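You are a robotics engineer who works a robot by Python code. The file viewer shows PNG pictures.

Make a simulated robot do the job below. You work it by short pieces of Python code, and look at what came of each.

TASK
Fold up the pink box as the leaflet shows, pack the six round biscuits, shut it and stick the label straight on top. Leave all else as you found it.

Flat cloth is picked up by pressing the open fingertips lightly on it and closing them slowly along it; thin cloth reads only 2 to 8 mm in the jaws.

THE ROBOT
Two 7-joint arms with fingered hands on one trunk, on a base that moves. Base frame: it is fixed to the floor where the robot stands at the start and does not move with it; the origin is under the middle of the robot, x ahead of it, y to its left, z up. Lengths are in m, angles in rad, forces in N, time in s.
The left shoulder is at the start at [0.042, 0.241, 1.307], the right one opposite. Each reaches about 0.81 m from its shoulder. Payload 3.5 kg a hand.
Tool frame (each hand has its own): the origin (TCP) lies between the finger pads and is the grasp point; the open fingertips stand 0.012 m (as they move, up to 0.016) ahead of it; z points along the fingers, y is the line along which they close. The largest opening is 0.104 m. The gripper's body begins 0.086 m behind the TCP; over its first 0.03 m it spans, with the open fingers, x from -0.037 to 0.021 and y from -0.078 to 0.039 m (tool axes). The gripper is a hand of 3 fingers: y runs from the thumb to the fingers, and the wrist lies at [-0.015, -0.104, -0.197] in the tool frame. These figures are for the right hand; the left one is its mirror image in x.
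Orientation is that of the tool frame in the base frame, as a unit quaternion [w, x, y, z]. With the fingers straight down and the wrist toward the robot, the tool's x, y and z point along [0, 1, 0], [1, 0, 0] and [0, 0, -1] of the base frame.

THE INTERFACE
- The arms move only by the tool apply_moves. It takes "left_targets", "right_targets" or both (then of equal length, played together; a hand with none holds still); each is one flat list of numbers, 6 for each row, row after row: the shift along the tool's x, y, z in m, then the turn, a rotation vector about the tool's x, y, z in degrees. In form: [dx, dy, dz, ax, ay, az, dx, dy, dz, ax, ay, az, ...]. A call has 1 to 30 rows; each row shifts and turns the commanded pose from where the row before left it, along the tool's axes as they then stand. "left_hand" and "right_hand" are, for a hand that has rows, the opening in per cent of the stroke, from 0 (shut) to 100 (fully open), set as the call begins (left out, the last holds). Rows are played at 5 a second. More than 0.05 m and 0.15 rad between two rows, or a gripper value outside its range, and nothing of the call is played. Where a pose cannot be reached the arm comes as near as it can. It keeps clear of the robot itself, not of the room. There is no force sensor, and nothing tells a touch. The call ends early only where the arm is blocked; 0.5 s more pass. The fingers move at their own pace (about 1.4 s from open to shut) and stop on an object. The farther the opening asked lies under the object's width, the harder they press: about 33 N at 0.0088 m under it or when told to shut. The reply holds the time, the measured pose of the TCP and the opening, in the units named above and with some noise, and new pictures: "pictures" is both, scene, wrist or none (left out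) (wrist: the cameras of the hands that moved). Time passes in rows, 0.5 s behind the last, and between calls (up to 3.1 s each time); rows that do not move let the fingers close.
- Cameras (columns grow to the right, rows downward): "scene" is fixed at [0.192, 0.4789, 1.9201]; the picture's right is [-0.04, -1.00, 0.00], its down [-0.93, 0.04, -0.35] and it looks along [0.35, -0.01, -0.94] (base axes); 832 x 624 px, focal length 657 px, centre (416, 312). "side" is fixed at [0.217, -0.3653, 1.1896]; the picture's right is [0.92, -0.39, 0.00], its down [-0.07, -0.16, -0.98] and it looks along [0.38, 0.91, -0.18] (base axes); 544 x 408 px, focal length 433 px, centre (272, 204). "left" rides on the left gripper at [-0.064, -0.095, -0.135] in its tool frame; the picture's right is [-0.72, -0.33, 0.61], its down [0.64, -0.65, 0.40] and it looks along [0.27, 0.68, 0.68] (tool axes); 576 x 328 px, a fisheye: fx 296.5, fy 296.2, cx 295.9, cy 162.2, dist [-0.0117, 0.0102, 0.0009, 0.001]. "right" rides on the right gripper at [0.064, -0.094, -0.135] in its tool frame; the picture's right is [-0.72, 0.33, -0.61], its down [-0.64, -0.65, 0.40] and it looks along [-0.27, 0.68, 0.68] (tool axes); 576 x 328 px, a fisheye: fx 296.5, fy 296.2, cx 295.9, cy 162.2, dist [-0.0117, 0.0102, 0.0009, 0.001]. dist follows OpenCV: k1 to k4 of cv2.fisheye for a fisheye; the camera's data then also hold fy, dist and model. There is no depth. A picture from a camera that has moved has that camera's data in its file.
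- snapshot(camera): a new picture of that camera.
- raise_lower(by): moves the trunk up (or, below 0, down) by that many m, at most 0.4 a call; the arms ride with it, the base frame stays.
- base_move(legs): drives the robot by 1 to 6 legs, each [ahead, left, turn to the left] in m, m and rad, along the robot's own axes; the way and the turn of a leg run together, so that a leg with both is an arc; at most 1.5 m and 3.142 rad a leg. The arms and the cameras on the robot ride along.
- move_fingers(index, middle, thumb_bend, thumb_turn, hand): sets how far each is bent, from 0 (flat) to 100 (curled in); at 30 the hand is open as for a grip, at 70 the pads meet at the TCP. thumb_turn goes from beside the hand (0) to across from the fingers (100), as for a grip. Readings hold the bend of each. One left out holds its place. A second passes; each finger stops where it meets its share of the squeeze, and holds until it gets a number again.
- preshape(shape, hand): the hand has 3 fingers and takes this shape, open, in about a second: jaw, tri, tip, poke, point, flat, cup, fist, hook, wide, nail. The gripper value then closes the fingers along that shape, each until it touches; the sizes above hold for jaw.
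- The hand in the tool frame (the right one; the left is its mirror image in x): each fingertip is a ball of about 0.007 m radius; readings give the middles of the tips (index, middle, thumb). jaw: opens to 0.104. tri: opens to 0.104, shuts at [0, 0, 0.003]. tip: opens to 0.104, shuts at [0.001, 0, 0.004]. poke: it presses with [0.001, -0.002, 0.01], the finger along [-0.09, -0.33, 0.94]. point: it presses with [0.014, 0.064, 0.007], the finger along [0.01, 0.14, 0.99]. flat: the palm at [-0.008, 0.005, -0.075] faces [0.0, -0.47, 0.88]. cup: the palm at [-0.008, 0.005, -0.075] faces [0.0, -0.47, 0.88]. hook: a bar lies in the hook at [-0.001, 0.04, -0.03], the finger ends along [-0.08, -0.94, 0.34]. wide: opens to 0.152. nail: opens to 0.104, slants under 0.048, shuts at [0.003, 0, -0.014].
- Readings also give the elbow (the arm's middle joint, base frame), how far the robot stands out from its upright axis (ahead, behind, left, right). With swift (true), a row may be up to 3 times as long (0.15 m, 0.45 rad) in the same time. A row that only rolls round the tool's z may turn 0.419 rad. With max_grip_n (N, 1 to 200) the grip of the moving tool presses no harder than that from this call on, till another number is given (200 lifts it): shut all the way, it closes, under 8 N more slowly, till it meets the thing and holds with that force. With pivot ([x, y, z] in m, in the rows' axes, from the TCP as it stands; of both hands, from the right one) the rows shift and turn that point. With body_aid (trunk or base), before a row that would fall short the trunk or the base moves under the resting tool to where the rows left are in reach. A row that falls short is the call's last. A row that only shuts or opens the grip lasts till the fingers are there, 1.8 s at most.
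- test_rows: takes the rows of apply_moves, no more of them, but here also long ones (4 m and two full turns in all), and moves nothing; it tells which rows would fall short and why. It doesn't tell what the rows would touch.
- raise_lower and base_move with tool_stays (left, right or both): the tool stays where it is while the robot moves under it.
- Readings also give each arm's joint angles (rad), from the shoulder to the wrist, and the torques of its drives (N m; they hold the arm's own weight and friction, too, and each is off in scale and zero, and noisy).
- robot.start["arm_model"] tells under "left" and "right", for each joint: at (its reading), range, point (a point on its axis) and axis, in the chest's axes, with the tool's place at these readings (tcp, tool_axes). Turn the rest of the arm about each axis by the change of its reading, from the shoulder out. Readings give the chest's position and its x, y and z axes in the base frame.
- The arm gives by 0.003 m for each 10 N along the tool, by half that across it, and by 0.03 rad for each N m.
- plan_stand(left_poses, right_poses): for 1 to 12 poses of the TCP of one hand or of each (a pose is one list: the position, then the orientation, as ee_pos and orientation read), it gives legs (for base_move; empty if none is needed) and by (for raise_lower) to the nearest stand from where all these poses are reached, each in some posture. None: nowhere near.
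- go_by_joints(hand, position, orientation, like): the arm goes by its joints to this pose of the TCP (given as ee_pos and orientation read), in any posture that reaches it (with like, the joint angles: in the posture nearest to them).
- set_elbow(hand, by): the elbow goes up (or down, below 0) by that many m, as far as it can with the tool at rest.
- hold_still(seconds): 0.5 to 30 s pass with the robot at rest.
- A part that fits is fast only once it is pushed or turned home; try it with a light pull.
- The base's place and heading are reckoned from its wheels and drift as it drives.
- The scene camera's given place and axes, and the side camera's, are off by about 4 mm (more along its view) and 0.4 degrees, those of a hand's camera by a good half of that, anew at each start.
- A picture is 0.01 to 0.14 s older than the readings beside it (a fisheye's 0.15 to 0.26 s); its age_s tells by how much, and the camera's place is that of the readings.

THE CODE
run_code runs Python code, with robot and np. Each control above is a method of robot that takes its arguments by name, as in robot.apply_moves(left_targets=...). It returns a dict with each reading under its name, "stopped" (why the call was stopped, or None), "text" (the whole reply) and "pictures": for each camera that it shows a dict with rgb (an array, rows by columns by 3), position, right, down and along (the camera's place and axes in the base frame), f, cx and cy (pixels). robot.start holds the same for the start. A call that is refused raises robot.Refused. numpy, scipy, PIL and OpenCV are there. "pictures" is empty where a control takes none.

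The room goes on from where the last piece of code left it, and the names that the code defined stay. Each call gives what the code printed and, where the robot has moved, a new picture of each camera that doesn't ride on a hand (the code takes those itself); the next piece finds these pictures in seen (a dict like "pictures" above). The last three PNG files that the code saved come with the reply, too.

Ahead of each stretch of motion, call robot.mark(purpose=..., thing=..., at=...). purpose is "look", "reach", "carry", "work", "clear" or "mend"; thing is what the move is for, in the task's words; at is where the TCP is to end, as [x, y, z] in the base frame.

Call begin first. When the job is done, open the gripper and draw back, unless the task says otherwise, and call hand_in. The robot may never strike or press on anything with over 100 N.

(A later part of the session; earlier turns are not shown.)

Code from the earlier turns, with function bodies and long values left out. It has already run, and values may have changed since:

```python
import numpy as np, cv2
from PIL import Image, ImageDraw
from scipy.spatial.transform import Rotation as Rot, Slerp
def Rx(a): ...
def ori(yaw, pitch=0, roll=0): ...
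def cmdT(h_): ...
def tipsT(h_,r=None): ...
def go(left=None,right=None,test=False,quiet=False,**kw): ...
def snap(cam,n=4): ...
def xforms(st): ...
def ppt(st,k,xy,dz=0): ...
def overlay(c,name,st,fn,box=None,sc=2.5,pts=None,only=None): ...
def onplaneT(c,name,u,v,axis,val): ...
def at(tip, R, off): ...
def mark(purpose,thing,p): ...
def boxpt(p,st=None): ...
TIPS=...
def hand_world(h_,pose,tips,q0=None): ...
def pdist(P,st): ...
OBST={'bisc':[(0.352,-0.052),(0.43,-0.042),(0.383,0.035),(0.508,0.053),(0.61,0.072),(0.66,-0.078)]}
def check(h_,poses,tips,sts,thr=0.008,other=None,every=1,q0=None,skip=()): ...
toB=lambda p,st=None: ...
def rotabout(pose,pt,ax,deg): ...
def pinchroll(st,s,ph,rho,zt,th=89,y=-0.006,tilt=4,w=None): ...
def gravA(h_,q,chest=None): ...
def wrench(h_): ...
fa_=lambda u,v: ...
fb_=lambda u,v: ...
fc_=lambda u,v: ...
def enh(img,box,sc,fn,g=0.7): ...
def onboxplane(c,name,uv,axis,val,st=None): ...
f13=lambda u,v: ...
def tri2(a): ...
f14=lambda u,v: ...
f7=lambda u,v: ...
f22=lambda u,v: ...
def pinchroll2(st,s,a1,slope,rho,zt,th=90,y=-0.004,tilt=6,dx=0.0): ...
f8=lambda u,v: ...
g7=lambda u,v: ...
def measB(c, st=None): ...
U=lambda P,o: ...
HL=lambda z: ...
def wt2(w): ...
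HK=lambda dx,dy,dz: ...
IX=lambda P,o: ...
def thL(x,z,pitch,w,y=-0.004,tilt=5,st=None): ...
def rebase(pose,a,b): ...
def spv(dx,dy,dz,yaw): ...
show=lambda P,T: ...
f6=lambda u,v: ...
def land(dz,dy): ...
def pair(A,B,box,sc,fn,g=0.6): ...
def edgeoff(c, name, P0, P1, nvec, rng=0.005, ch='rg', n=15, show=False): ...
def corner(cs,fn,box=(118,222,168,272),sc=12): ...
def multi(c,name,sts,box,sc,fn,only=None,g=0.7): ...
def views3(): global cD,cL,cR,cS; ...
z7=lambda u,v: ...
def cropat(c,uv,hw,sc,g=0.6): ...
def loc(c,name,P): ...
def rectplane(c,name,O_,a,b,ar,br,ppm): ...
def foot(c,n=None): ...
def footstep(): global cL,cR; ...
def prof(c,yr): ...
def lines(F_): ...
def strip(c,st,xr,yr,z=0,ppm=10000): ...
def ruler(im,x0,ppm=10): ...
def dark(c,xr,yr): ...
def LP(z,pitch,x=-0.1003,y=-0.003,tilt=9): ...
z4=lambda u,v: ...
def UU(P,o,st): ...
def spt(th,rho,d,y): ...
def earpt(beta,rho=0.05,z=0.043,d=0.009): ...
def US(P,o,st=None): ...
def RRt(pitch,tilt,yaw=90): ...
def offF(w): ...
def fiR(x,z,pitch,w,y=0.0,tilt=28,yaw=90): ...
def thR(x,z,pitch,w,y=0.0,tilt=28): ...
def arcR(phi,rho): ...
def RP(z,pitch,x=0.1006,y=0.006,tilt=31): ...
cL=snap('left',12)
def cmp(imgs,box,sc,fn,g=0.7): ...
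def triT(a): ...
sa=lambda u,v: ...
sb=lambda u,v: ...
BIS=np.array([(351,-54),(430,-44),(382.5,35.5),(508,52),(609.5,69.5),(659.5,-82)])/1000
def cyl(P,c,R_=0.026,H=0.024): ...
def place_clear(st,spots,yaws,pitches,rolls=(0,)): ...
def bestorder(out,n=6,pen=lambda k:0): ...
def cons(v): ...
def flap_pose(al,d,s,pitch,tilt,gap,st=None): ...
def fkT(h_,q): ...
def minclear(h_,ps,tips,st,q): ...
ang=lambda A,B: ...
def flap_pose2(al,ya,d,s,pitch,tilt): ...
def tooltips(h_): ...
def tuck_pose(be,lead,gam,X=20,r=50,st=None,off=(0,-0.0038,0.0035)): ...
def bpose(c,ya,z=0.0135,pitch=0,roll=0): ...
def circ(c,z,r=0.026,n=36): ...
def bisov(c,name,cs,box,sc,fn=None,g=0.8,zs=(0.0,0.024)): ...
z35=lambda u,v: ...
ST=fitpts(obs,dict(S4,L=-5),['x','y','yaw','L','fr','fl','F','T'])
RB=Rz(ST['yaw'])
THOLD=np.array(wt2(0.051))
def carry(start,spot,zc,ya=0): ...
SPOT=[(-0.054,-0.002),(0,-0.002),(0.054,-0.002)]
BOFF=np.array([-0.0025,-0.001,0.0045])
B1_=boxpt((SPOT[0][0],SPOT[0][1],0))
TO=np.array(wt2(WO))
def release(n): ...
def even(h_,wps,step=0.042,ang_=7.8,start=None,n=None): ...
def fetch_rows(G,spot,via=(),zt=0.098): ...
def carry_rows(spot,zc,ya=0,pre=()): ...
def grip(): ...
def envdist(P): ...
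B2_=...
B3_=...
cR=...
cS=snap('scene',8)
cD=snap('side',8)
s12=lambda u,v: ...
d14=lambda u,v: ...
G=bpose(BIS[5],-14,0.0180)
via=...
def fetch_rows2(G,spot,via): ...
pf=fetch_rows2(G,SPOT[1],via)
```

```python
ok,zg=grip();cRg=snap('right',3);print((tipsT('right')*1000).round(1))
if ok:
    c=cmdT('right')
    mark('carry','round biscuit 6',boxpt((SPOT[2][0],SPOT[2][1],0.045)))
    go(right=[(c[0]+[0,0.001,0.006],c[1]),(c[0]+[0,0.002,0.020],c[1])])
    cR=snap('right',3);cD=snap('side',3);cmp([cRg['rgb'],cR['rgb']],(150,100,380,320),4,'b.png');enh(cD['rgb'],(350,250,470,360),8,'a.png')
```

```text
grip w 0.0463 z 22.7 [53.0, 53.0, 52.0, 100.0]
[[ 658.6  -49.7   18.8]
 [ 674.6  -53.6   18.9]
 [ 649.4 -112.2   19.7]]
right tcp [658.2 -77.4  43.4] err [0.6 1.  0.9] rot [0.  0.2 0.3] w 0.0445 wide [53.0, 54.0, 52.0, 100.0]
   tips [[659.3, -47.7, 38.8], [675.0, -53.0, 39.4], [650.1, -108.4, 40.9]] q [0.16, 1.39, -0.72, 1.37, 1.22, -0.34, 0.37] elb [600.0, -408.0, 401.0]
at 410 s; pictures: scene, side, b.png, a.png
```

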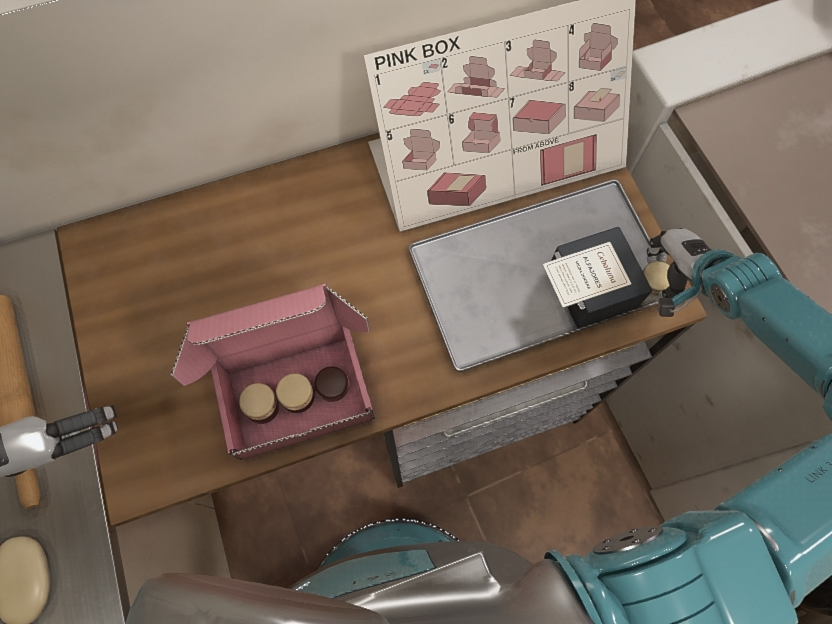

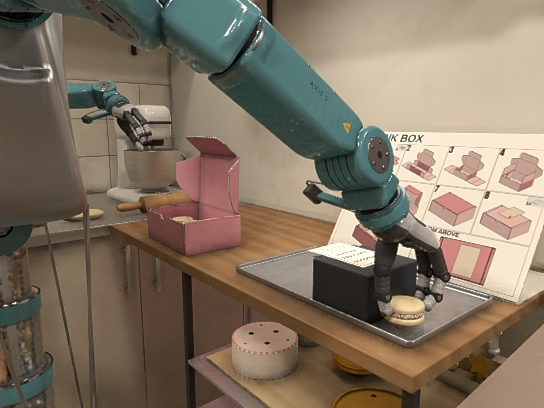

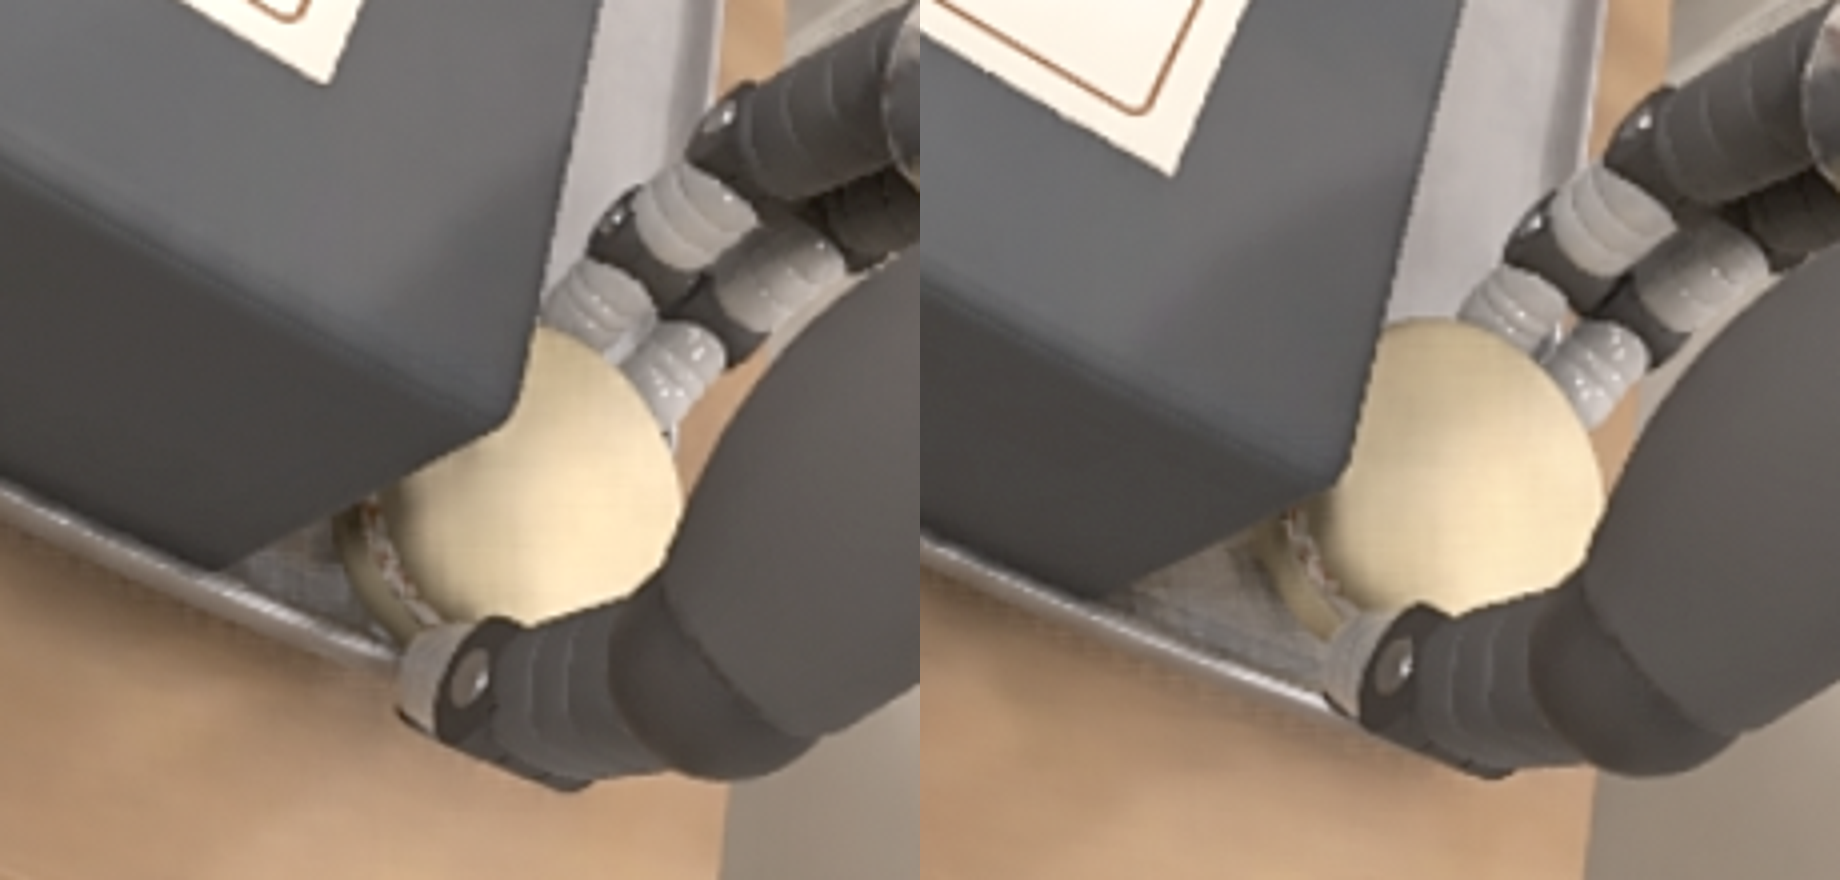

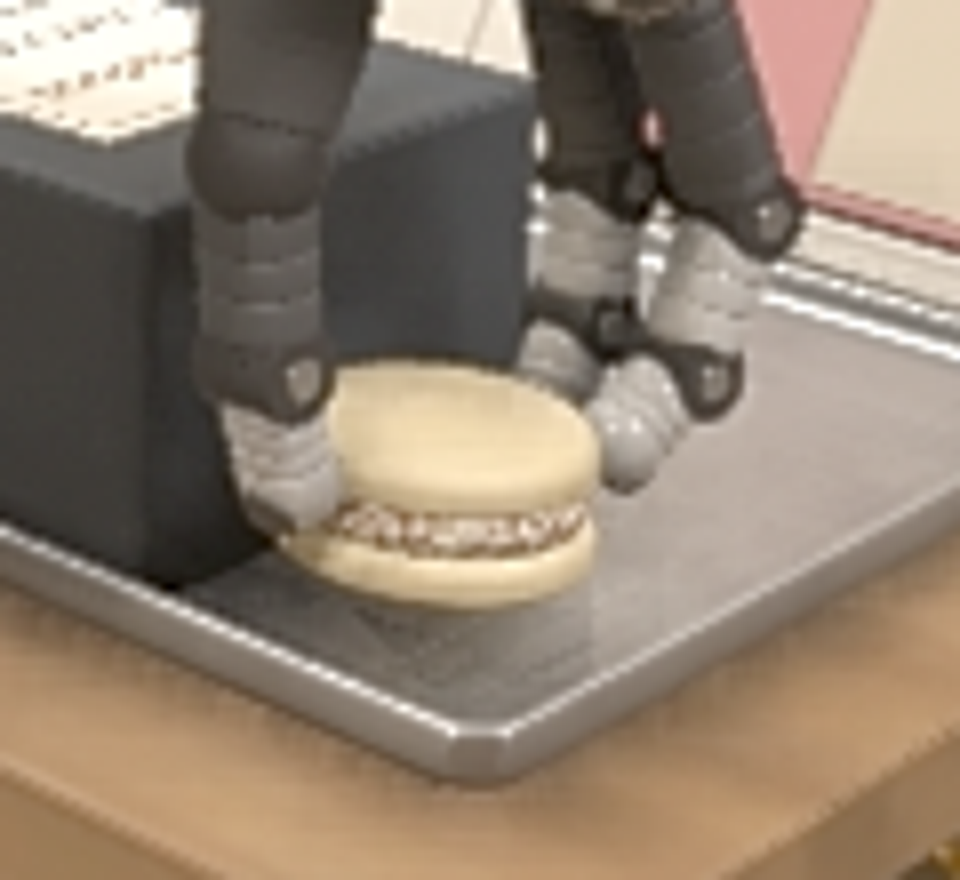

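```python
c=cmdT('right');cRg=cR
pre=[(c[0]+[0,0.001,0.05],c[1]),(np.array([0.63,-0.082,0.122]),ori(-13)),(np.array([0.43,-0.10,0.124]),ori(-8))]
w=carry(pre[-1],(0.0548,SPOT[2][1]),zg-0.0045+0.023-0.0022);f=w[-1]
w=pre+[(p+[0,-0.004,0.006],R) for p,R in w[:-2]]+[(f[0]+[0,0,0.026],f[1])]
pc=even('right',w)+[(f[0]+[0,0,0.009],f[1]),(f[0]+[0,0,0.002],f[1]),f]
check('right',pc,THOLD,ST,thr=0.012,skip=('base','table','tray','torso'))
go(right=pc);print(wrench('right')[0])
cR=snap('right',3);cmp([cRg['rgb'],cR['rgb']],(150,100,380,320),4,'b.png')
```

```text
0   
1   
2   
3   
4   
5   
6   
7   
8   
9   
10   
11   
12   
13   
14   
15   
16   
17   
18  [0.5, 0.3, -1.1, 1.8, -0.0, -1.5, 1.2] 
right tcp [108.5 -62.4  45.5] err [-0.2  1.6  2. ] rot [ 0.1 -0.2 -0.1] w 0.0451 wide [53.0, 54.0, 52.0, 100.0]
   tips [[103.7, -33.1, 41.0], [120.2, -35.2, 41.6], [106.6, -94.4, 42.9]] q [0.55, 0.32, -1.16, 1.84, -0.01, -1.52, 1.21] elb [376.0, -282.0, 221.0]
[-0.4  0.7 -2. ]
at 414 s; pictures: scene, side, b.png
```

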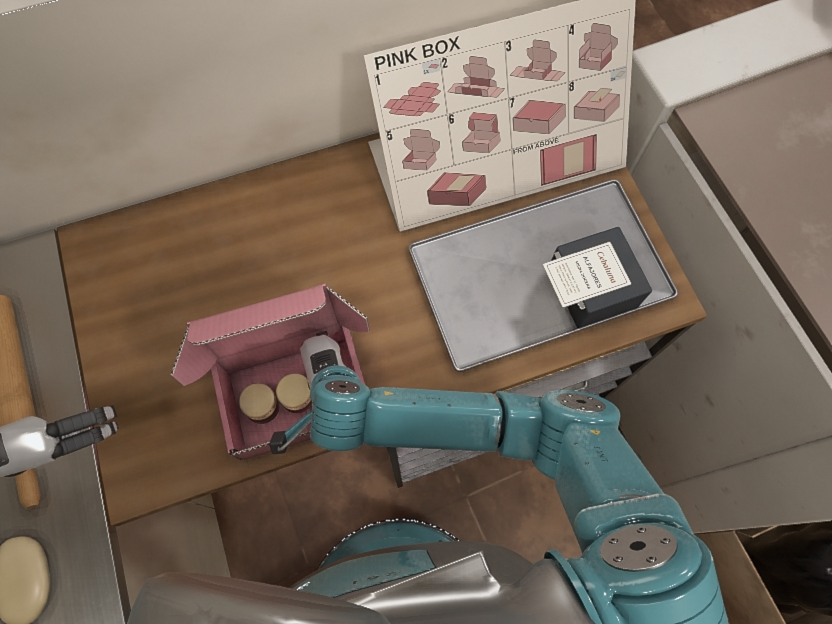

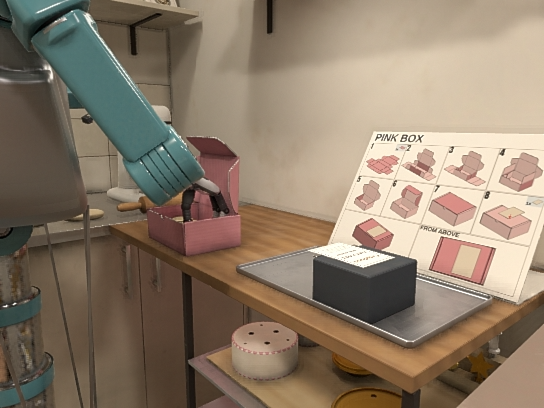

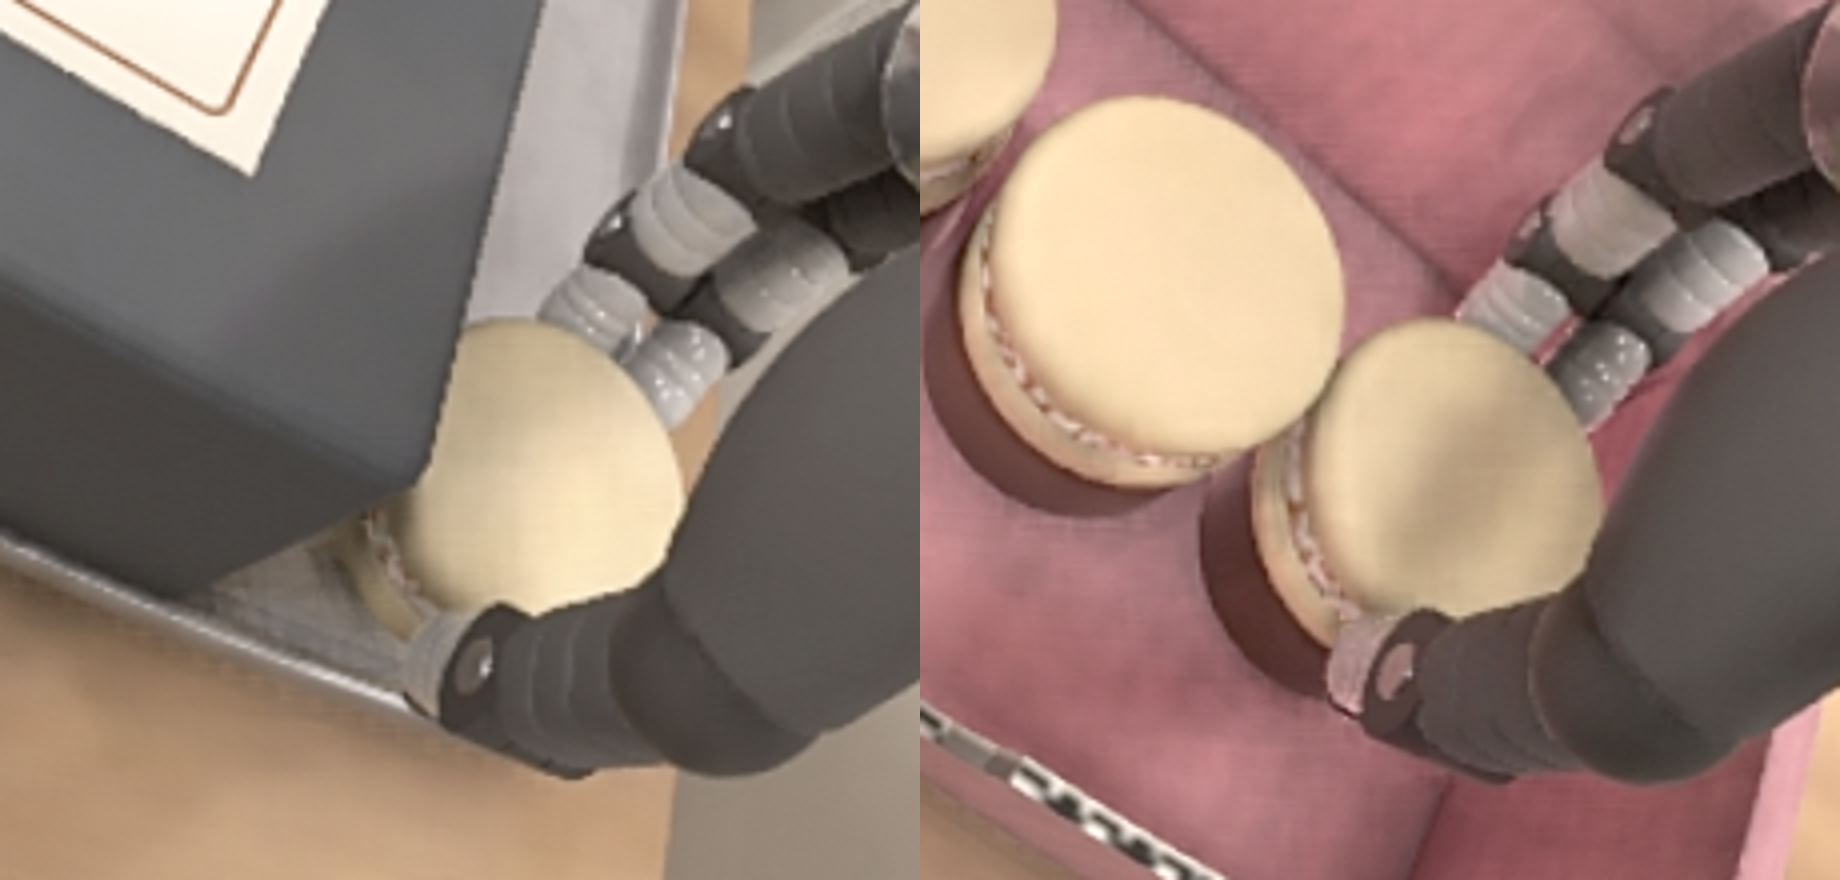

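```python
SHUT=np.array(TIPS['shut'])
MIR=np.diag([-1.,1,1])
def lidst(phi,al,be=52,st=None):
    st=st or ST;return dict(st,L=180-phi-st['B'],fr=al,fl=al,T=be)
def push_pose(h_,st,Rloc,s=0.092,d=0.036):
    # Rloc given for the right hand in box axes; contact of the tips on the outer face of the flap
    k='fr' if h_=='right' else 'fl';sg=1 if h_=='right' else -1
    R=RB@(Rloc if sg>0 else MIR@Rloc@MIR)
    Rf,tf=xforms(st)[k];n=-Rf[:,2]
    P=ppt(st,k,(sg*(93+d*1000),143+s*1000))
    pose=(P-R@np.array([sg*-0.001,0.002,0.004]),R)
    nm,Q,r,_,_=hand_world(h_,pose,SHUT);m=np.array([x[-1]=='3' for x in nm])
    sh=(r[m]+0.001-(Q[m]-P)@n).max()
    return (pose[0]+n*sh,R)
PH0=180-ST['B']-ST['L'];print(PH0)
seq=[(PH0,50),(PH0,70),(PH0,88),(PH0-3,100),(75,102),(55,102),(36,102)]
for ya,pi_,t0_,t1_ in ((90,50,-5,20),(80,50,0,20),(70,45,0,15),(90,35,-5,20),(75,60,0,25)):
    print('==',ya,pi_,t0_,t1_)
    ps=[push_pose('right',lidst(ph,al),Rx(t0_+(t1_-t0_)*(PH0-ph)/(PH0-36))@ori(ya,pi_)) for ph,al in seq]
    q=[0.5,0.9,-0.8,1.8,1.5,-0.8,-0.8]
    for p_,(ph,al) in zip(ps,seq):
        nm,P,r,q,e=hand_world('right',p_,SHUT,q);D={**pdist(P,lidst(ph,al)),**envdist(P)};tip=np.array([x[-1]=='3' for x in nm])
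        D['fr']=np.where(tip,1,D['fr']);o=sorted((round((d-r).min()*1000),k,nm[np.argmin(d-r)]) for k,d in D.items())[:3]
        print(round(ph),al,'%.3f'%e,q.round(1).tolist(),o)
```

```text
93.7
== 90 50 -5 20
94 50 0.000 [0.5, 0.4, -0.2, 1.2, 2.0, -1.5, -1.5] [(-1, 'fr', 'index2'), (25, 'L', 'middle3'), (39, 'T', 'index2')]
94 70 0.000 [0.5, 0.4, -0.2, 1.2, 1.9, -1.5, -1.4] [(-1, 'fr', 'index2'), (22, 'L', 'middle3'), (34, 'T', 'index1')]
94 88 0.000 [0.4, 0.4, -0.2, 1.3, 1.9, -1.4, -1.4] [(0, 'fr', 'index2'), (19, 'L', 'middle2'), (27, 'T', 'middle1')]
91 100 0.000 [0.4, 0.4, -0.2, 1.3, 1.9, -1.4, -1.4] [(1, 'fr', 'index2'), (17, 'L', 'middle2'), (20, 'T', 'middle1')]
75 102 0.000 [0.3, 0.4, -0.2, 1.4, 1.9, -1.4, -1.5] [(1, 'fr', 'index2'), (14, 'L', 'middle2'), (18, 'T', 'index1')]
55 102 0.000 [0.2, 0.4, -0.2, 1.5, 1.9, -1.4, -1.7] [(0, 'fr', 'index2'), (11, 'L', 'middle2'), (14, 'T', 'index1')]
36 102 0.000 [0.1, 0.3, -0.2, 1.5, 1.9, -1.4, -2.0] [(-1, 'fr', 'index2'), (7, 'Or', 'thumb3'), (7, 'Rr', 'thumb3')]
== 80 50 0 20
94 50 0.000 [0.3, 0.4, -0.1, 1.4, 1.9, -1.3, -1.5] [(-1, 'fr', 'index2'), (28, 'L', 'middle3'), (40, 'T', 'index2')]
94 70 0.000 [0.3, 0.4, -0.1, 1.5, 1.9, -1.3, -1.4] [(-1, 'fr', 'index2'), (24, 'L', 'middle3'), (35, 'T', 'index1')]
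94 88 0.000 [0.3, 0.3, -0.1, 1.5, 1.8, -1.3, -1.4] [(-1, 'fr', 'index2'), (21, 'L', 'middle3'), (29, 'T', 'index1')]
91 100 0.000 [0.2, 0.3, -0.1, 1.5, 1.8, -1.2, -1.4] [(-1, 'fr', 'index2'), (20, 'L', 'middle3'), (23, 'T', 'middle1')]
75 102 0.000 [0.1, 0.3, -0.1, 1.6, 1.8, -1.2, -1.5] [(-1, 'fr', 'index2'), (17, 'L', 'middle2'), (19, 'T', 'index1')]
55 102 0.000 [0.0, 0.3, -0.1, 1.6, 1.8, -1.3, -1.8] [(0, 'fr', 'index2'), (14, 'L', 'middle2'), (14, 'T', 'index1')]
36 102 0.000 [-0.0, 0.3, -0.1, 1.6, 1.9, -1.3, -2.0] [(0, 'fr', 'index2'), (7, 'Or', 'thumb3'), (7, 'Rr', 'thumb3')]
== 70 45 0 15
94 50 0.000 [0.2, 0.5, -0.2, 1.6, 1.8, -1.0, -1.3] [(-1, 'fr', 'index2'), (28, 'L', 'index2'), (35, 'T', 'index1')]
94 70 0.000 [0.2, 0.4, -0.1, 1.7, 1.7, -1.1, -1.2] [(-1, 'fr', 'index2'), (26, 'L', 'middle3'), (32, 'T', 'index1')]
94 88 0.000 [0.2, 0.4, -0.1, 1.7, 1.7, -1.1, -1.2] [(-1, 'fr', 'index2'), (23, 'L', 'middle3'), (27, 'T', 'index1')]
91 100 0.000 [0.1, 0.4, -0.2, 1.8, 1.7, -1.0, -1.2] [(-1, 'fr', 'index2'), (21, 'L', 'middle3'), (22, 'T', 'index1')]
75 102 0.000 [0.0, 0.4, -0.1, 1.8, 1.7, -1.0, -1.4] [(-1, 'fr', 'index2'), (16, 'T', 'index1'), (18, 'L', 'middle2')]
55 102 0.000 [-0.1, 0.3, -0.1, 1.8, 1.7, -1.0, -1.6] [(0, 'fr', 'index2'), (12, 'T', 'index1'), (15, 'L', 'middle2')]
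36 102 0.000 [-0.1, 0.3, -0.0, 1.7, 1.8, -1.1, -1.8] [(0, 'fr', 'index2'), (7, 'Or', 'thumb3'), (8, 'Rr', 'thumb3')]
== 90 35 -5 20
94 50 0.000 [0.6, 0.5, -0.5, 1.3, 1.9, -1.4, -1.3] [(-1, 'fr', 'index2'), (27, 'L', 'middle2'), (31, 'T', 'index1')]
94 70 0.000 [0.6, 0.5, -0.4, 1.4, 1.9, -1.3, -1.3] [(-1, 'fr', 'index2'), (22, 'L', 'middle2'), (27, 'T', 'index1')]
94 88 0.000 [0.5, 0.5, -0.4, 1.4, 1.8, -1.3, -1.2] [(0, 'fr', 'index2'), (19, 'L', 'middle2'), (20, 'T', 'middle1')]
91 100 0.000 [0.5, 0.5, -0.4, 1.5, 1.8, -1.3, -1.2] [(-1, 'fr', 'index2'), (13, 'T', 'middle1'), (16, 'L', 'middle1')]
75 102 0.000 [0.4, 0.5, -0.4, 1.6, 1.8, -1.2, -1.3] [(-1, 'fr', 'index2'), (10, 'L', 'middle1'), (11, 'T', 'middle1')]
55 102 0.000 [0.2, 0.5, -0.3, 1.7, 1.7, -1.2, -1.5] [(0, 'fr', 'index2'), (6, 'L', 'middle1'), (9, 'T', 'index1')]
36 102 0.000 [0.1, 0.5, -0.3, 1.7, 1.7, -1.1, -1.7] [(0, 'fr', 'index2'), (4, 'L', 'middle1'), (8, 'T', 'index1')]
== 75 60 0 25
94 50 0.000 [0.3, 0.3, 0.0, 1.4, 1.9, -1.3, -1.6] [(-1, 'fr', 'index2'), (28, 'L', 'middle3'), (42, 'T', 'index2')]
94 70 0.000 [0.2, 0.2, 0.0, 1.4, 1.9, -1.3, -1.5] [(0, 'fr', 'index2'), (24, 'L', 'middle3'), (40, 'T', 'index2')]
94 88 0.000 [0.2, 0.2, -0.0, 1.5, 1.9, -1.3, -1.5] [(1, 'fr', 'index2'), (21, 'L', 'middle3'), (35, 'T', 'index1')]
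91 100 0.000 [0.2, 0.2, -0.0, 1.5, 1.9, -1.3, -1.6] [(1, 'fr', 'index2'), (20, 'L', 'middle3'), (29, 'T', 'index1')]
75 102 0.000 [0.1, 0.2, 0.0, 1.5, 1.9, -1.3, -1.7] [(1, 'fr', 'index2'), (19, 'L', 'middle3'), (24, 'T', 'index1')]
55 102 0.000 [0.0, 0.2, 0.0, 1.5, 2.0, -1.4, -2.0] [(0, 'fr', 'index2'), (16, 'L', 'middle2'), (20, 'T', 'index1')]
36 102 0.000 [0.0, 0.1, 0.0, 1.4, 2.0, -1.5, -2.2] [(-1, 'fr', 'index2'), (6, 'Or', 'thumb3'), (6, 'Rr', 'thumb3')]
at 414 s; pictures: none, as the robot has not moved
```

```python
def Rp(ph): return Rx(0+28*(PH0-ph)/(PH0-40))@ori(76,62)
SS,DD=0.086,0.036
def pp(h_,ph,al): return push_pose(h_,lidst(ph,al),Rp(ph),SS,DD)
c=cmdT('right')
up=[(c[0]+[0,-0.002,0.028],c[1]),(c[0]+[0.004,-0.016,0.056],c[1])]
PRr=pp('right',PH0,50);PRr=(PRr[0]+RB@[0.013,0.003,0],PRr[1])
PRl=pp('left',PH0,50);PRl=(PRl[0]+RB@[-0.013,0.003,0],PRl[1])
sl=Slerp([0,1],Rot.from_matrix([c[1],PRr[1]]))
wr=[(boxpt((0.10,-0.045,0.118)),sl(0.12).as_matrix()),(boxpt((0.165,-0.025,0.14)),sl(0.5).as_matrix()),(boxpt((0.168,0.03,0.155)),sl(0.9).as_matrix()),PRr]
ar=even('right',wr,step=0.035,start=up[-1]);print(len(ar))
tp=[np.array(wt2(max(0,0.064-0.011*i))) for i in range(len(ar))]
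q=check('right',up,TO,ST,thr=0.015,skip=('base','table','torso'));q=check('right',ar,np.array(tp),ST,thr=0.02,q0=q,skip=('torso',))
al_=even('left',[(PRl[0]+[-0.035,-0.012,0.012],Slerp([0,1],Rot.from_matrix([cmdT('left')[1],PRl[1]]))(0.8).as_matrix()),PRl],n=len(ar))
ql=check('left',al_,SHUT,ST,thr=0.02)
seq=[(PH0,56),(PH0,66),(PH0,76),(PH0,86),(PH0-2,96),(PH0-7,102),(80,103),(73,103),(66,103),(59,103),(52,103),(46,103),(40,103)]
swr=[pp('right',*a) for a in seq];swl=[pp('left',*a) for a in seq]
check('right',swr,SHUT,[lidst(*a) for a in seq],thr=0.012,q0=q,skip=('fr',),every=3);check('left',swl,SHUT,[lidst(*a) for a in seq],thr=0.012,q0=ql,skip=('fl',),every=3)
go(right=up+ar+swr,left=[cmdT('left')]*2+al_+swl,test=True)
```

```text
13
0   L/index1 14
1  [0.6, 0.3, -1.1, 2.0, 0.0, -1.7, 1.2] 
0   
1   
2   
3   
4   
5   
6   
7   
8   
9   
10   fr/index2 20
11   fr/index2 19
12  [0.6, 0.8, -0.9, 1.3, -0.2, 1.0, 1.0] fr/index2 14
0   
1   
2   
3   
4   
5   
6   
7   
8   
9   
10   
11   
12  [0.4, 0.3, 0.0, 1.1, 2.0, -1.5, -1.7] fl/index2 14
0   
3   
6   
9   
12  [0.3, 0.6, -0.9, 1.3, -0.3, 1.1, 0.4] Or/thumb3 8, Rr/thumb3 8, Ir/thumb3 9, table/cam 11
0   
3   
6   
9   
12  [0.2, 0.2, 0.0, 1.1, 2.0, -1.6, -2.3] Ol/thumb3 8, Rl/thumb3 8, Il/thumb3 9, table/cam 1, pin/wrist 4
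every row is in reach
left fingertips at the last pose, as now bent (base frame): [[0.388, 0.729, 1.03], [0.401, 0.737, 1.038], [0.402, 0.761, 0.987]]
right fingertips at the last pose, as now bent (base frame): [[0.427, 0.569, 1.032], [0.442, 0.568, 1.039], [0.457, 0.546, 0.984]]
at 414 s; pictures: scene, side
```

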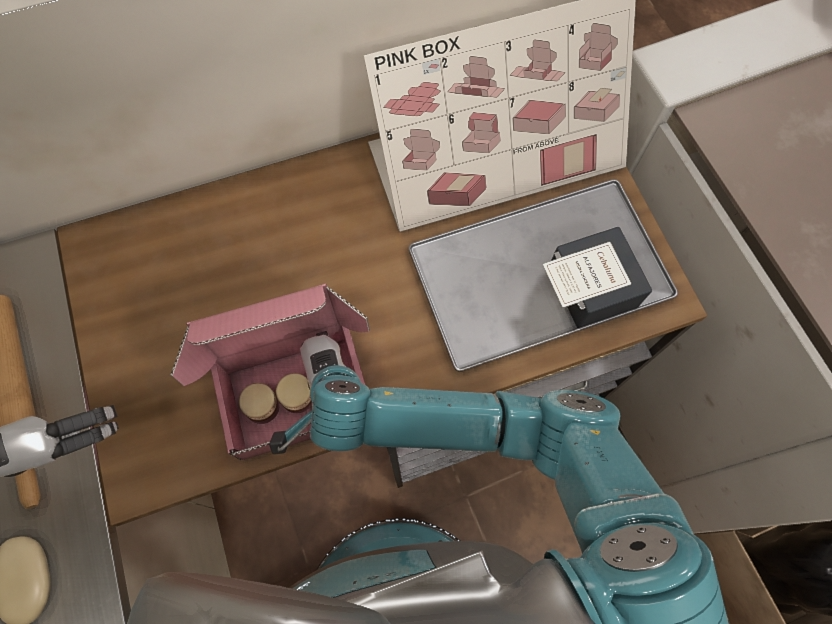

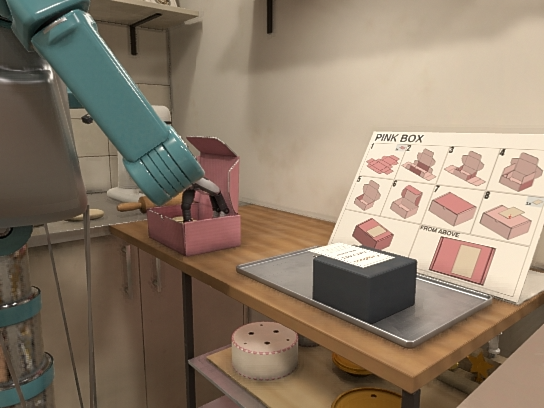

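```python
def Rp(ph):
    t=(PH0-ph)/(PH0-40);return Rx(-4+16*t)@ori(76,58-10*t)
PRr=pp('right',PH0,50);PRr=(PRr[0]+RB@[0.013,0.003,0],PRr[1])
PRl=pp('left',PH0,50);PRl=(PRl[0]+RB@[-0.013,0.003,0],PRl[1])
sl=Slerp([0,1],Rot.from_matrix([c[1],PRr[1]]))
wr=[(boxpt((0.10,-0.045,0.118)),sl(0.12).as_matrix()),(boxpt((0.165,-0.025,0.14)),sl(0.5).as_matrix()),(boxpt((0.168,0.03,0.155)),sl(0.9).as_matrix()),PRr]
ar=even('right',wr,step=0.035,start=up[-1]);print(len(ar))
tp=[np.array(wt2(max(0,0.064-0.008*i))) for i in range(len(ar))]
q=check('right',ar,np.array(tp),ST,thr=0.02,skip=('torso',))
al_=even('left',[(PRl[0]+[-0.035,-0.012,0.012],Slerp([0,1],Rot.from_matrix([cmdT('left')[1],PRl[1]]))(0.8).as_matrix()),PRl],n=len(ar))
ql=check('left',al_,SHUT,ST,thr=0.02,every=4)
swr=[pp('right',*a) for a in seq];swl=[pp('left',*a) for a in seq]
check('right',swr,SHUT,[lidst(*a) for a in seq],thr=0.03,q0=q,skip=('fr',),every=4);check('left',swl,SHUT,[lidst(*a) for a in seq],thr=0.03,q0=ql,skip=('fl',),every=4)
for a,p_ in zip(seq[::3],swr[::3]):
    Rf,tf=xforms(lidst(*a))['fr'];nm,P,r,_,_=hand_world('right',p_,SHUT);Q=(P-tf)@Rf
    print(a,[(n_,round(x[0]*1000-93),round(x[1]*1000-143),round((-x[2]-r_-0.001)*1000,1)) for n_,x,r_ in zip(nm,Q,r) if -x[2]-r_<0.004])
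```

```text
12
0   
1   
2   fr/middle2 17
3   fr/index2 20
4   
5   
6   
7   
8   
9   fr/index2 19
10   fr/index2 19
11  [0.6, 0.8, -1.1, 1.3, -0.1, 0.9, 1.1] fr/index2 14
0   
4   
8   
11  [0.4, 0.3, -0.0, 1.1, 1.9, -1.5, -1.5] fl/index2 14
0   L/middle3 26
4   L/middle3 20
8   L/middle2 15, T/index1 19
12  [0.3, 0.8, -1.0, 1.6, -0.3, 0.7, 0.8] L/middle2 12, T/index1 14, eFr/thumb3 16, Or/thumb3 9, Rr/thumb3 10, Ir/thumb3 12
0   L/middle3 26
4   L/middle3 20
8   L/middle2 15, T/index1 19
12  [0.1, 0.3, -0.1, 1.5, 1.9, -1.3, -1.8] L/middle2 12, T/index1 14, eFl/thumb3 16, Ol/thumb3 9, Rl/thumb3 10, Il/thumb3 12
(93.7, 56) [('index2', 44, 115, np.float64(2.0)), ('index2', 41, 108, np.float64(-0.5)), ('index3', 41, 108, np.float64(-0.0)), ('index3', 40, 99, np.float64(0.0)), ('index3', 39, 90, np.float64(0.0))]
(93.7, 86) [('index2', 43, 108, np.float64(0.4)), ('index3', 43, 108, np.float64(0.9)), ('index3', 42, 99, np.float64(0.4)), ('index3', 42, 90, np.float64(-0.0))]
(80, 103) [('index2', 40, 108, np.float64(-0.5)), ('index3', 40, 108, np.float64(-0.0)), ('index3', 41, 100, np.float64(0.1)), ('index3', 42, 91, np.float64(0.3)), ('middle3', 25, 88, np.float64(0.6))]
(59, 103) [('index2', 32, 116, np.float64(2.2)), ('index2', 34, 108, np.float64(-0.5)), ('index3', 34, 108, np.float64(0.0)), ('index3', 38, 100, np.float64(1.2)), ('index3', 41, 92, np.float64(2.4))]
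(40, 103) [('index2', 25, 113, np.float64(1.4)), ('index2', 30, 107, np.float64(-0.5)), ('index3', 30, 107, np.float64(-0.0)), ('index3', 35, 100, np.float64(2.1))]
at 414 s; pictures: none, as the robot has not moved
```

```python
if release(6):
    go(right=up,quiet=True)
    mark('reach','pink box: lid flaps',PRr[0])
    go(right=ar,left=al_,right_hand=0,left_hand=0,max_grip_n=30)
    views3()
    print((tooltips('right')*1000).round(1),(tooltips('left')*1000).round(1))
    multi(cS,'scene',[None,ST],(130,255,430,465),3,'a.png')
    ims=[np.array(overlay(cR,'right',ST,None,(0,0,576,328),2)),np.array(overlay(cL,'left',ST,None,(0,0,576,328),2))];Image.fromarray(np.vstack(ims)).save('b.png')
```

```text
released w 0.0648 [45.0, 45.0, 46.0, 100.0]
left tcp [-86.2   4.2 160. ] err [-0.   2.4 -0.5] rot [-0.  -0.4 -0.2] w 0.0 wide [72.0, 72.0, 70.0, 100.0]
   tips [[-83.5, -0.5, 160.1], [-85.9, 16.8, 159.3], [-83.9, 6.3, 165.6]] q [0.51, 0.57, -0.52, 1.12, 2.43, -1.24, -1.72] elb [-328.0, -297.0, 249.0]
right tcp [204.8  -8.3 161.7] err [1.1 1.6 1.2] rot [-0.2 -0.1  0.4] w 0.0 wide [70.0, 71.0, 70.0, 100.0]
   tips [[199.6, -13.7, 161.5], [203.3, 3.9, 161.0], [206.3, -10.0, 153.2]] q [0.61, 0.8, -0.98, 1.32, -0.23, 0.94, 1.17] elb [508.0, -299.0, 289.0]
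[[  6.6   1.4   3.3]
 [-11.4   2.7   4. ]
 [  0.6  -8.2   3.1]] [[  5.1   0.7   1.6]
 [-12.3   1.6   2.3]
 [ -1.2   6.2  -0.8]]
at 419 s; pictures: scene, side, a.png, b.png
```

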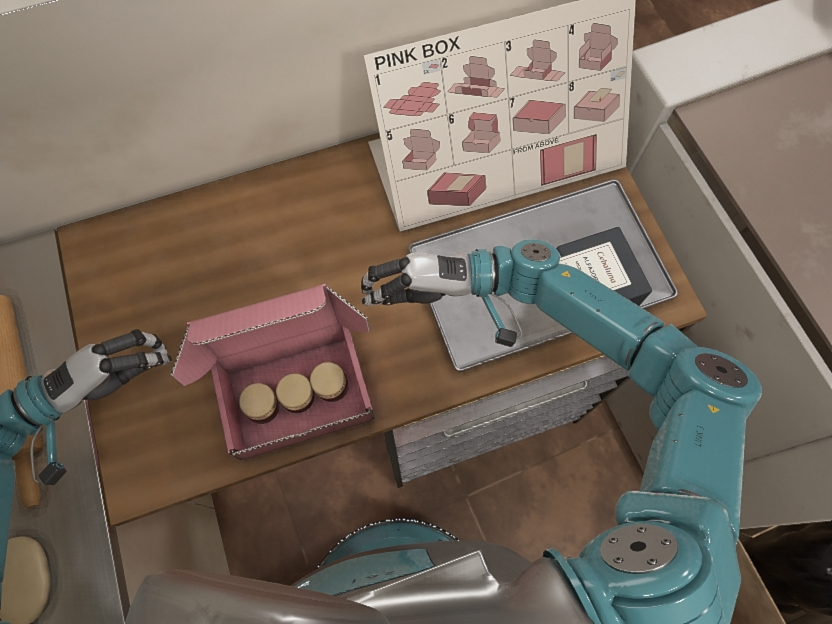

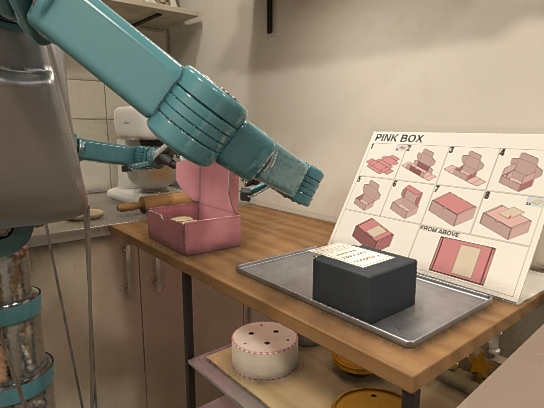

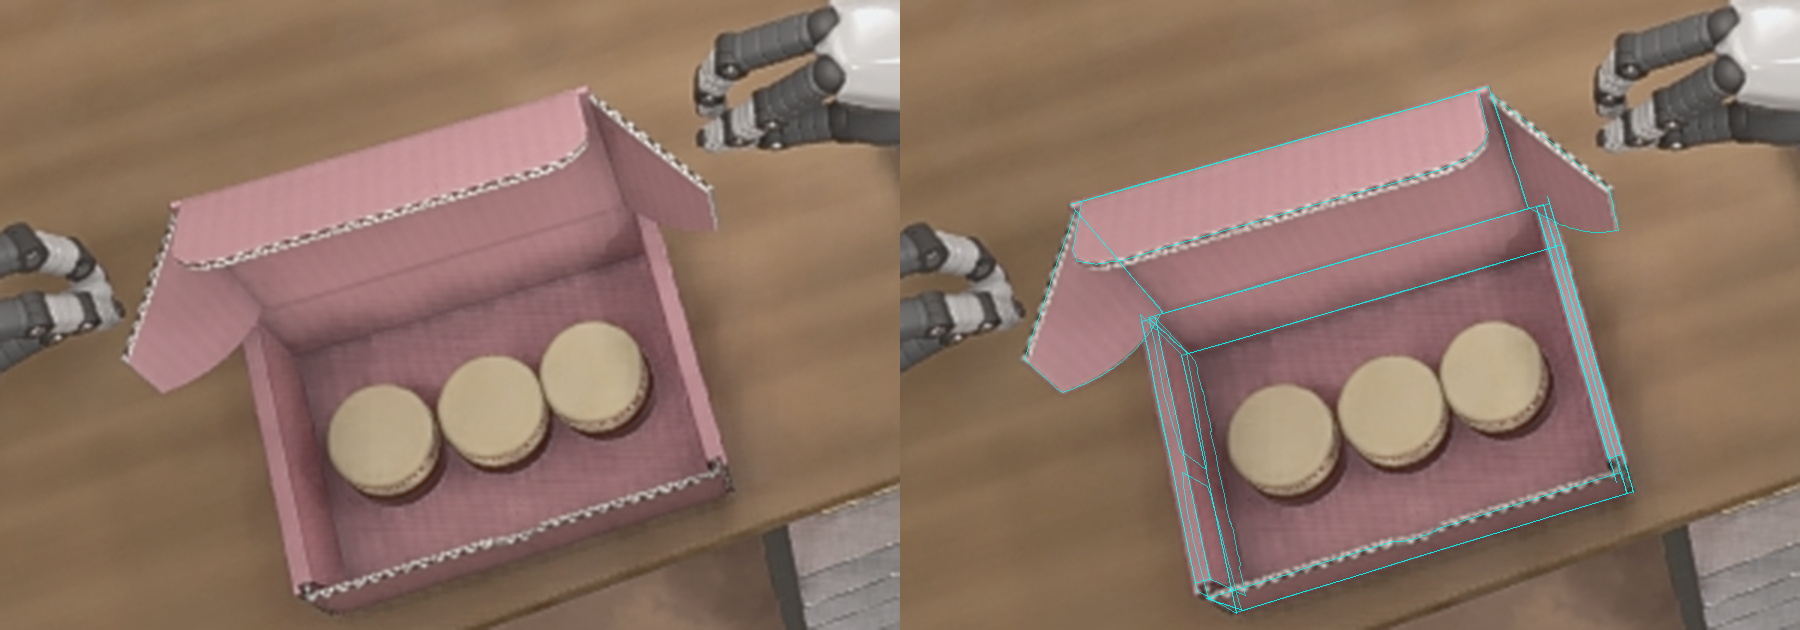

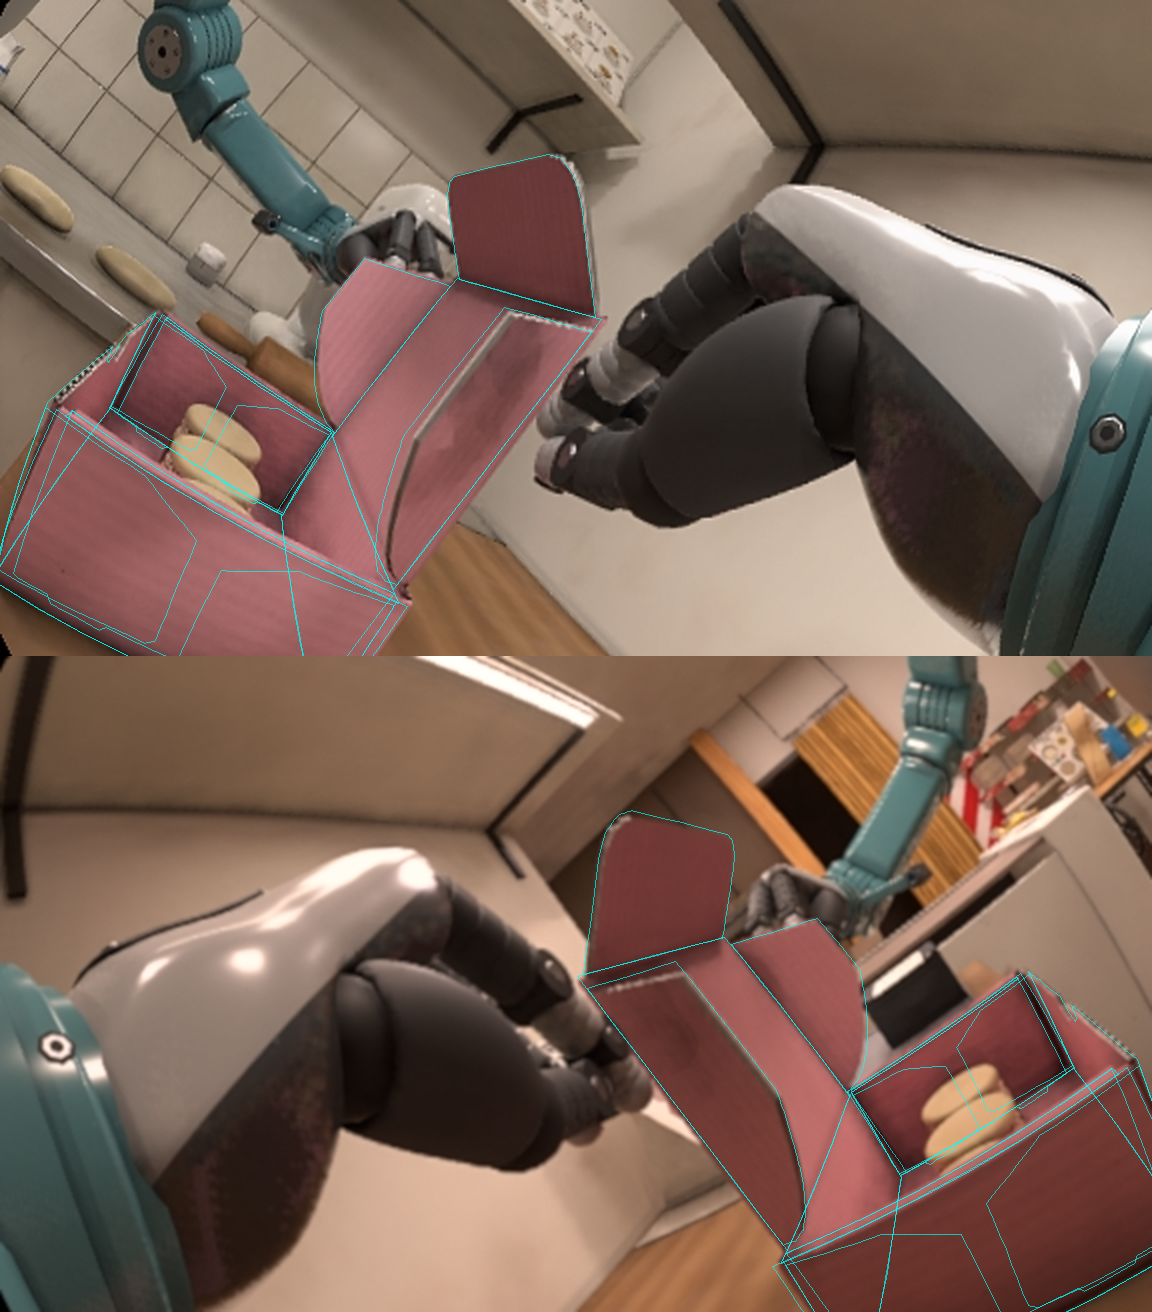

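```python
TT={'right':tooltips('right'),'left':tooltips('left')}
def push_pose(h_,st,Rloc,s=0.092,d=0.036):
    k='fr' if h_=='right' else 'fl';sg=1 if h_=='right' else -1
    R=RB@(Rloc if sg>0 else MIR@Rloc@MIR)
    Rf,tf=xforms(st)[k];n=-Rf[:,2]
    P=ppt(st,k,(sg*(93+d*1000),143+s*1000))
    pose=(P-R@np.array([sg*-0.001,-0.002,0.003]),R)
    nm,Q,r,_,_=hand_world(h_,pose,TT[h_]);m=np.array([x[-1]=='3' for x in nm])
    sh=(r[m]+0.001-(Q[m]-P)@n).max()
    return (pose[0]+n*sh,R)
SS,DD=0.086,0.037
seq1=[(PH0,50),(PH0,62),(PH0,74),(PH0,86),(PH0-2,96),(PH0-6,102)]
swr=[pp('right',*a) for a in seq1];swl=[pp('left',*a) for a in seq1]
print([(toB(p[0])*1000).round().tolist() for p in swr]);print([(toB(p[0])*1000).round().tolist() for p in swl])
mark('work','pink box: press the lid flaps in',swr[-1][0])
go(right=swr,left=swl)
print(wrench('left')[0],wrench('right')[0])
views3();S5=lidst(*seq1[-1])
print((tooltips('right')*1000).round(1),(tooltips('left')*1000).round(1))
multi(cS,'scene',[None,S5],(130,255,430,465),3,'a.png')
ims=[np.array(overlay(cR,'right',S5,None,(0,0,576,328),2)),np.array(overlay(cL,'left',S5,None,(0,0,576,328),2))];Image.fromarray(np.vstack(ims)).save('b.png')
```

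```text
[[130.0, 54.0, 163.0], [125.0, 47.0, 164.0], [117.0, 41.0, 164.0], [109.0, 36.0, 164.0], [101.0, 31.0, 163.0], [97.0, 25.0, 161.0]]
[[-129.0, 54.0, 163.0], [-124.0, 46.0, 164.0], [-116.0, 40.0, 164.0], [-108.0, 36.0, 164.0], [-101.0, 32.0, 163.0], [-96.0, 25.0, 161.0]]
left tcp [-41.  -30.1 161.8] err [-2.3  1.9  1.1] rot [ 0.2 -0.2  0.2] w 0.0 wide [72.0, 72.0, 70.0, 100.0]
   tips [[-38.3, -34.7, 161.7], [-40.8, -17.5, 161.4], [-38.6, -28.1, 167.4]] q [0.38, 0.6, -0.55, 1.4, 2.4, -1.04, -1.71] elb [-332.0, -326.0, 234.0]
right tcp [157.  -38.2 163.2] err [2.3 1.8 2.5] rot [ 0.2 -0.2 -0.2] w 0.0 wide [72.0, 72.0, 74.0, 100.0]
   tips [[154.9, -43.8, 160.5], [157.7, -26.3, 162.5], [157.5, -35.8, 161.5]] q [0.53, 0.81, -0.98, 1.54, -0.26, 0.74, 1.11] elb [510.0, -314.0, 280.0]
[ 4.4 -1.4 -0.8] [-4.6 -0.2 -2.1]
[[  5.9  -2.2   2. ]
 [-11.6   1.3   2.5]
 [ -2.5  -1.2   1.1]] [[  5.1   0.7   1.6]
 [-12.3   1.6   2.3]
 [ -1.2   6.2  -0.8]]
at 420 s; pictures: scene, side, a.png, b.png
```

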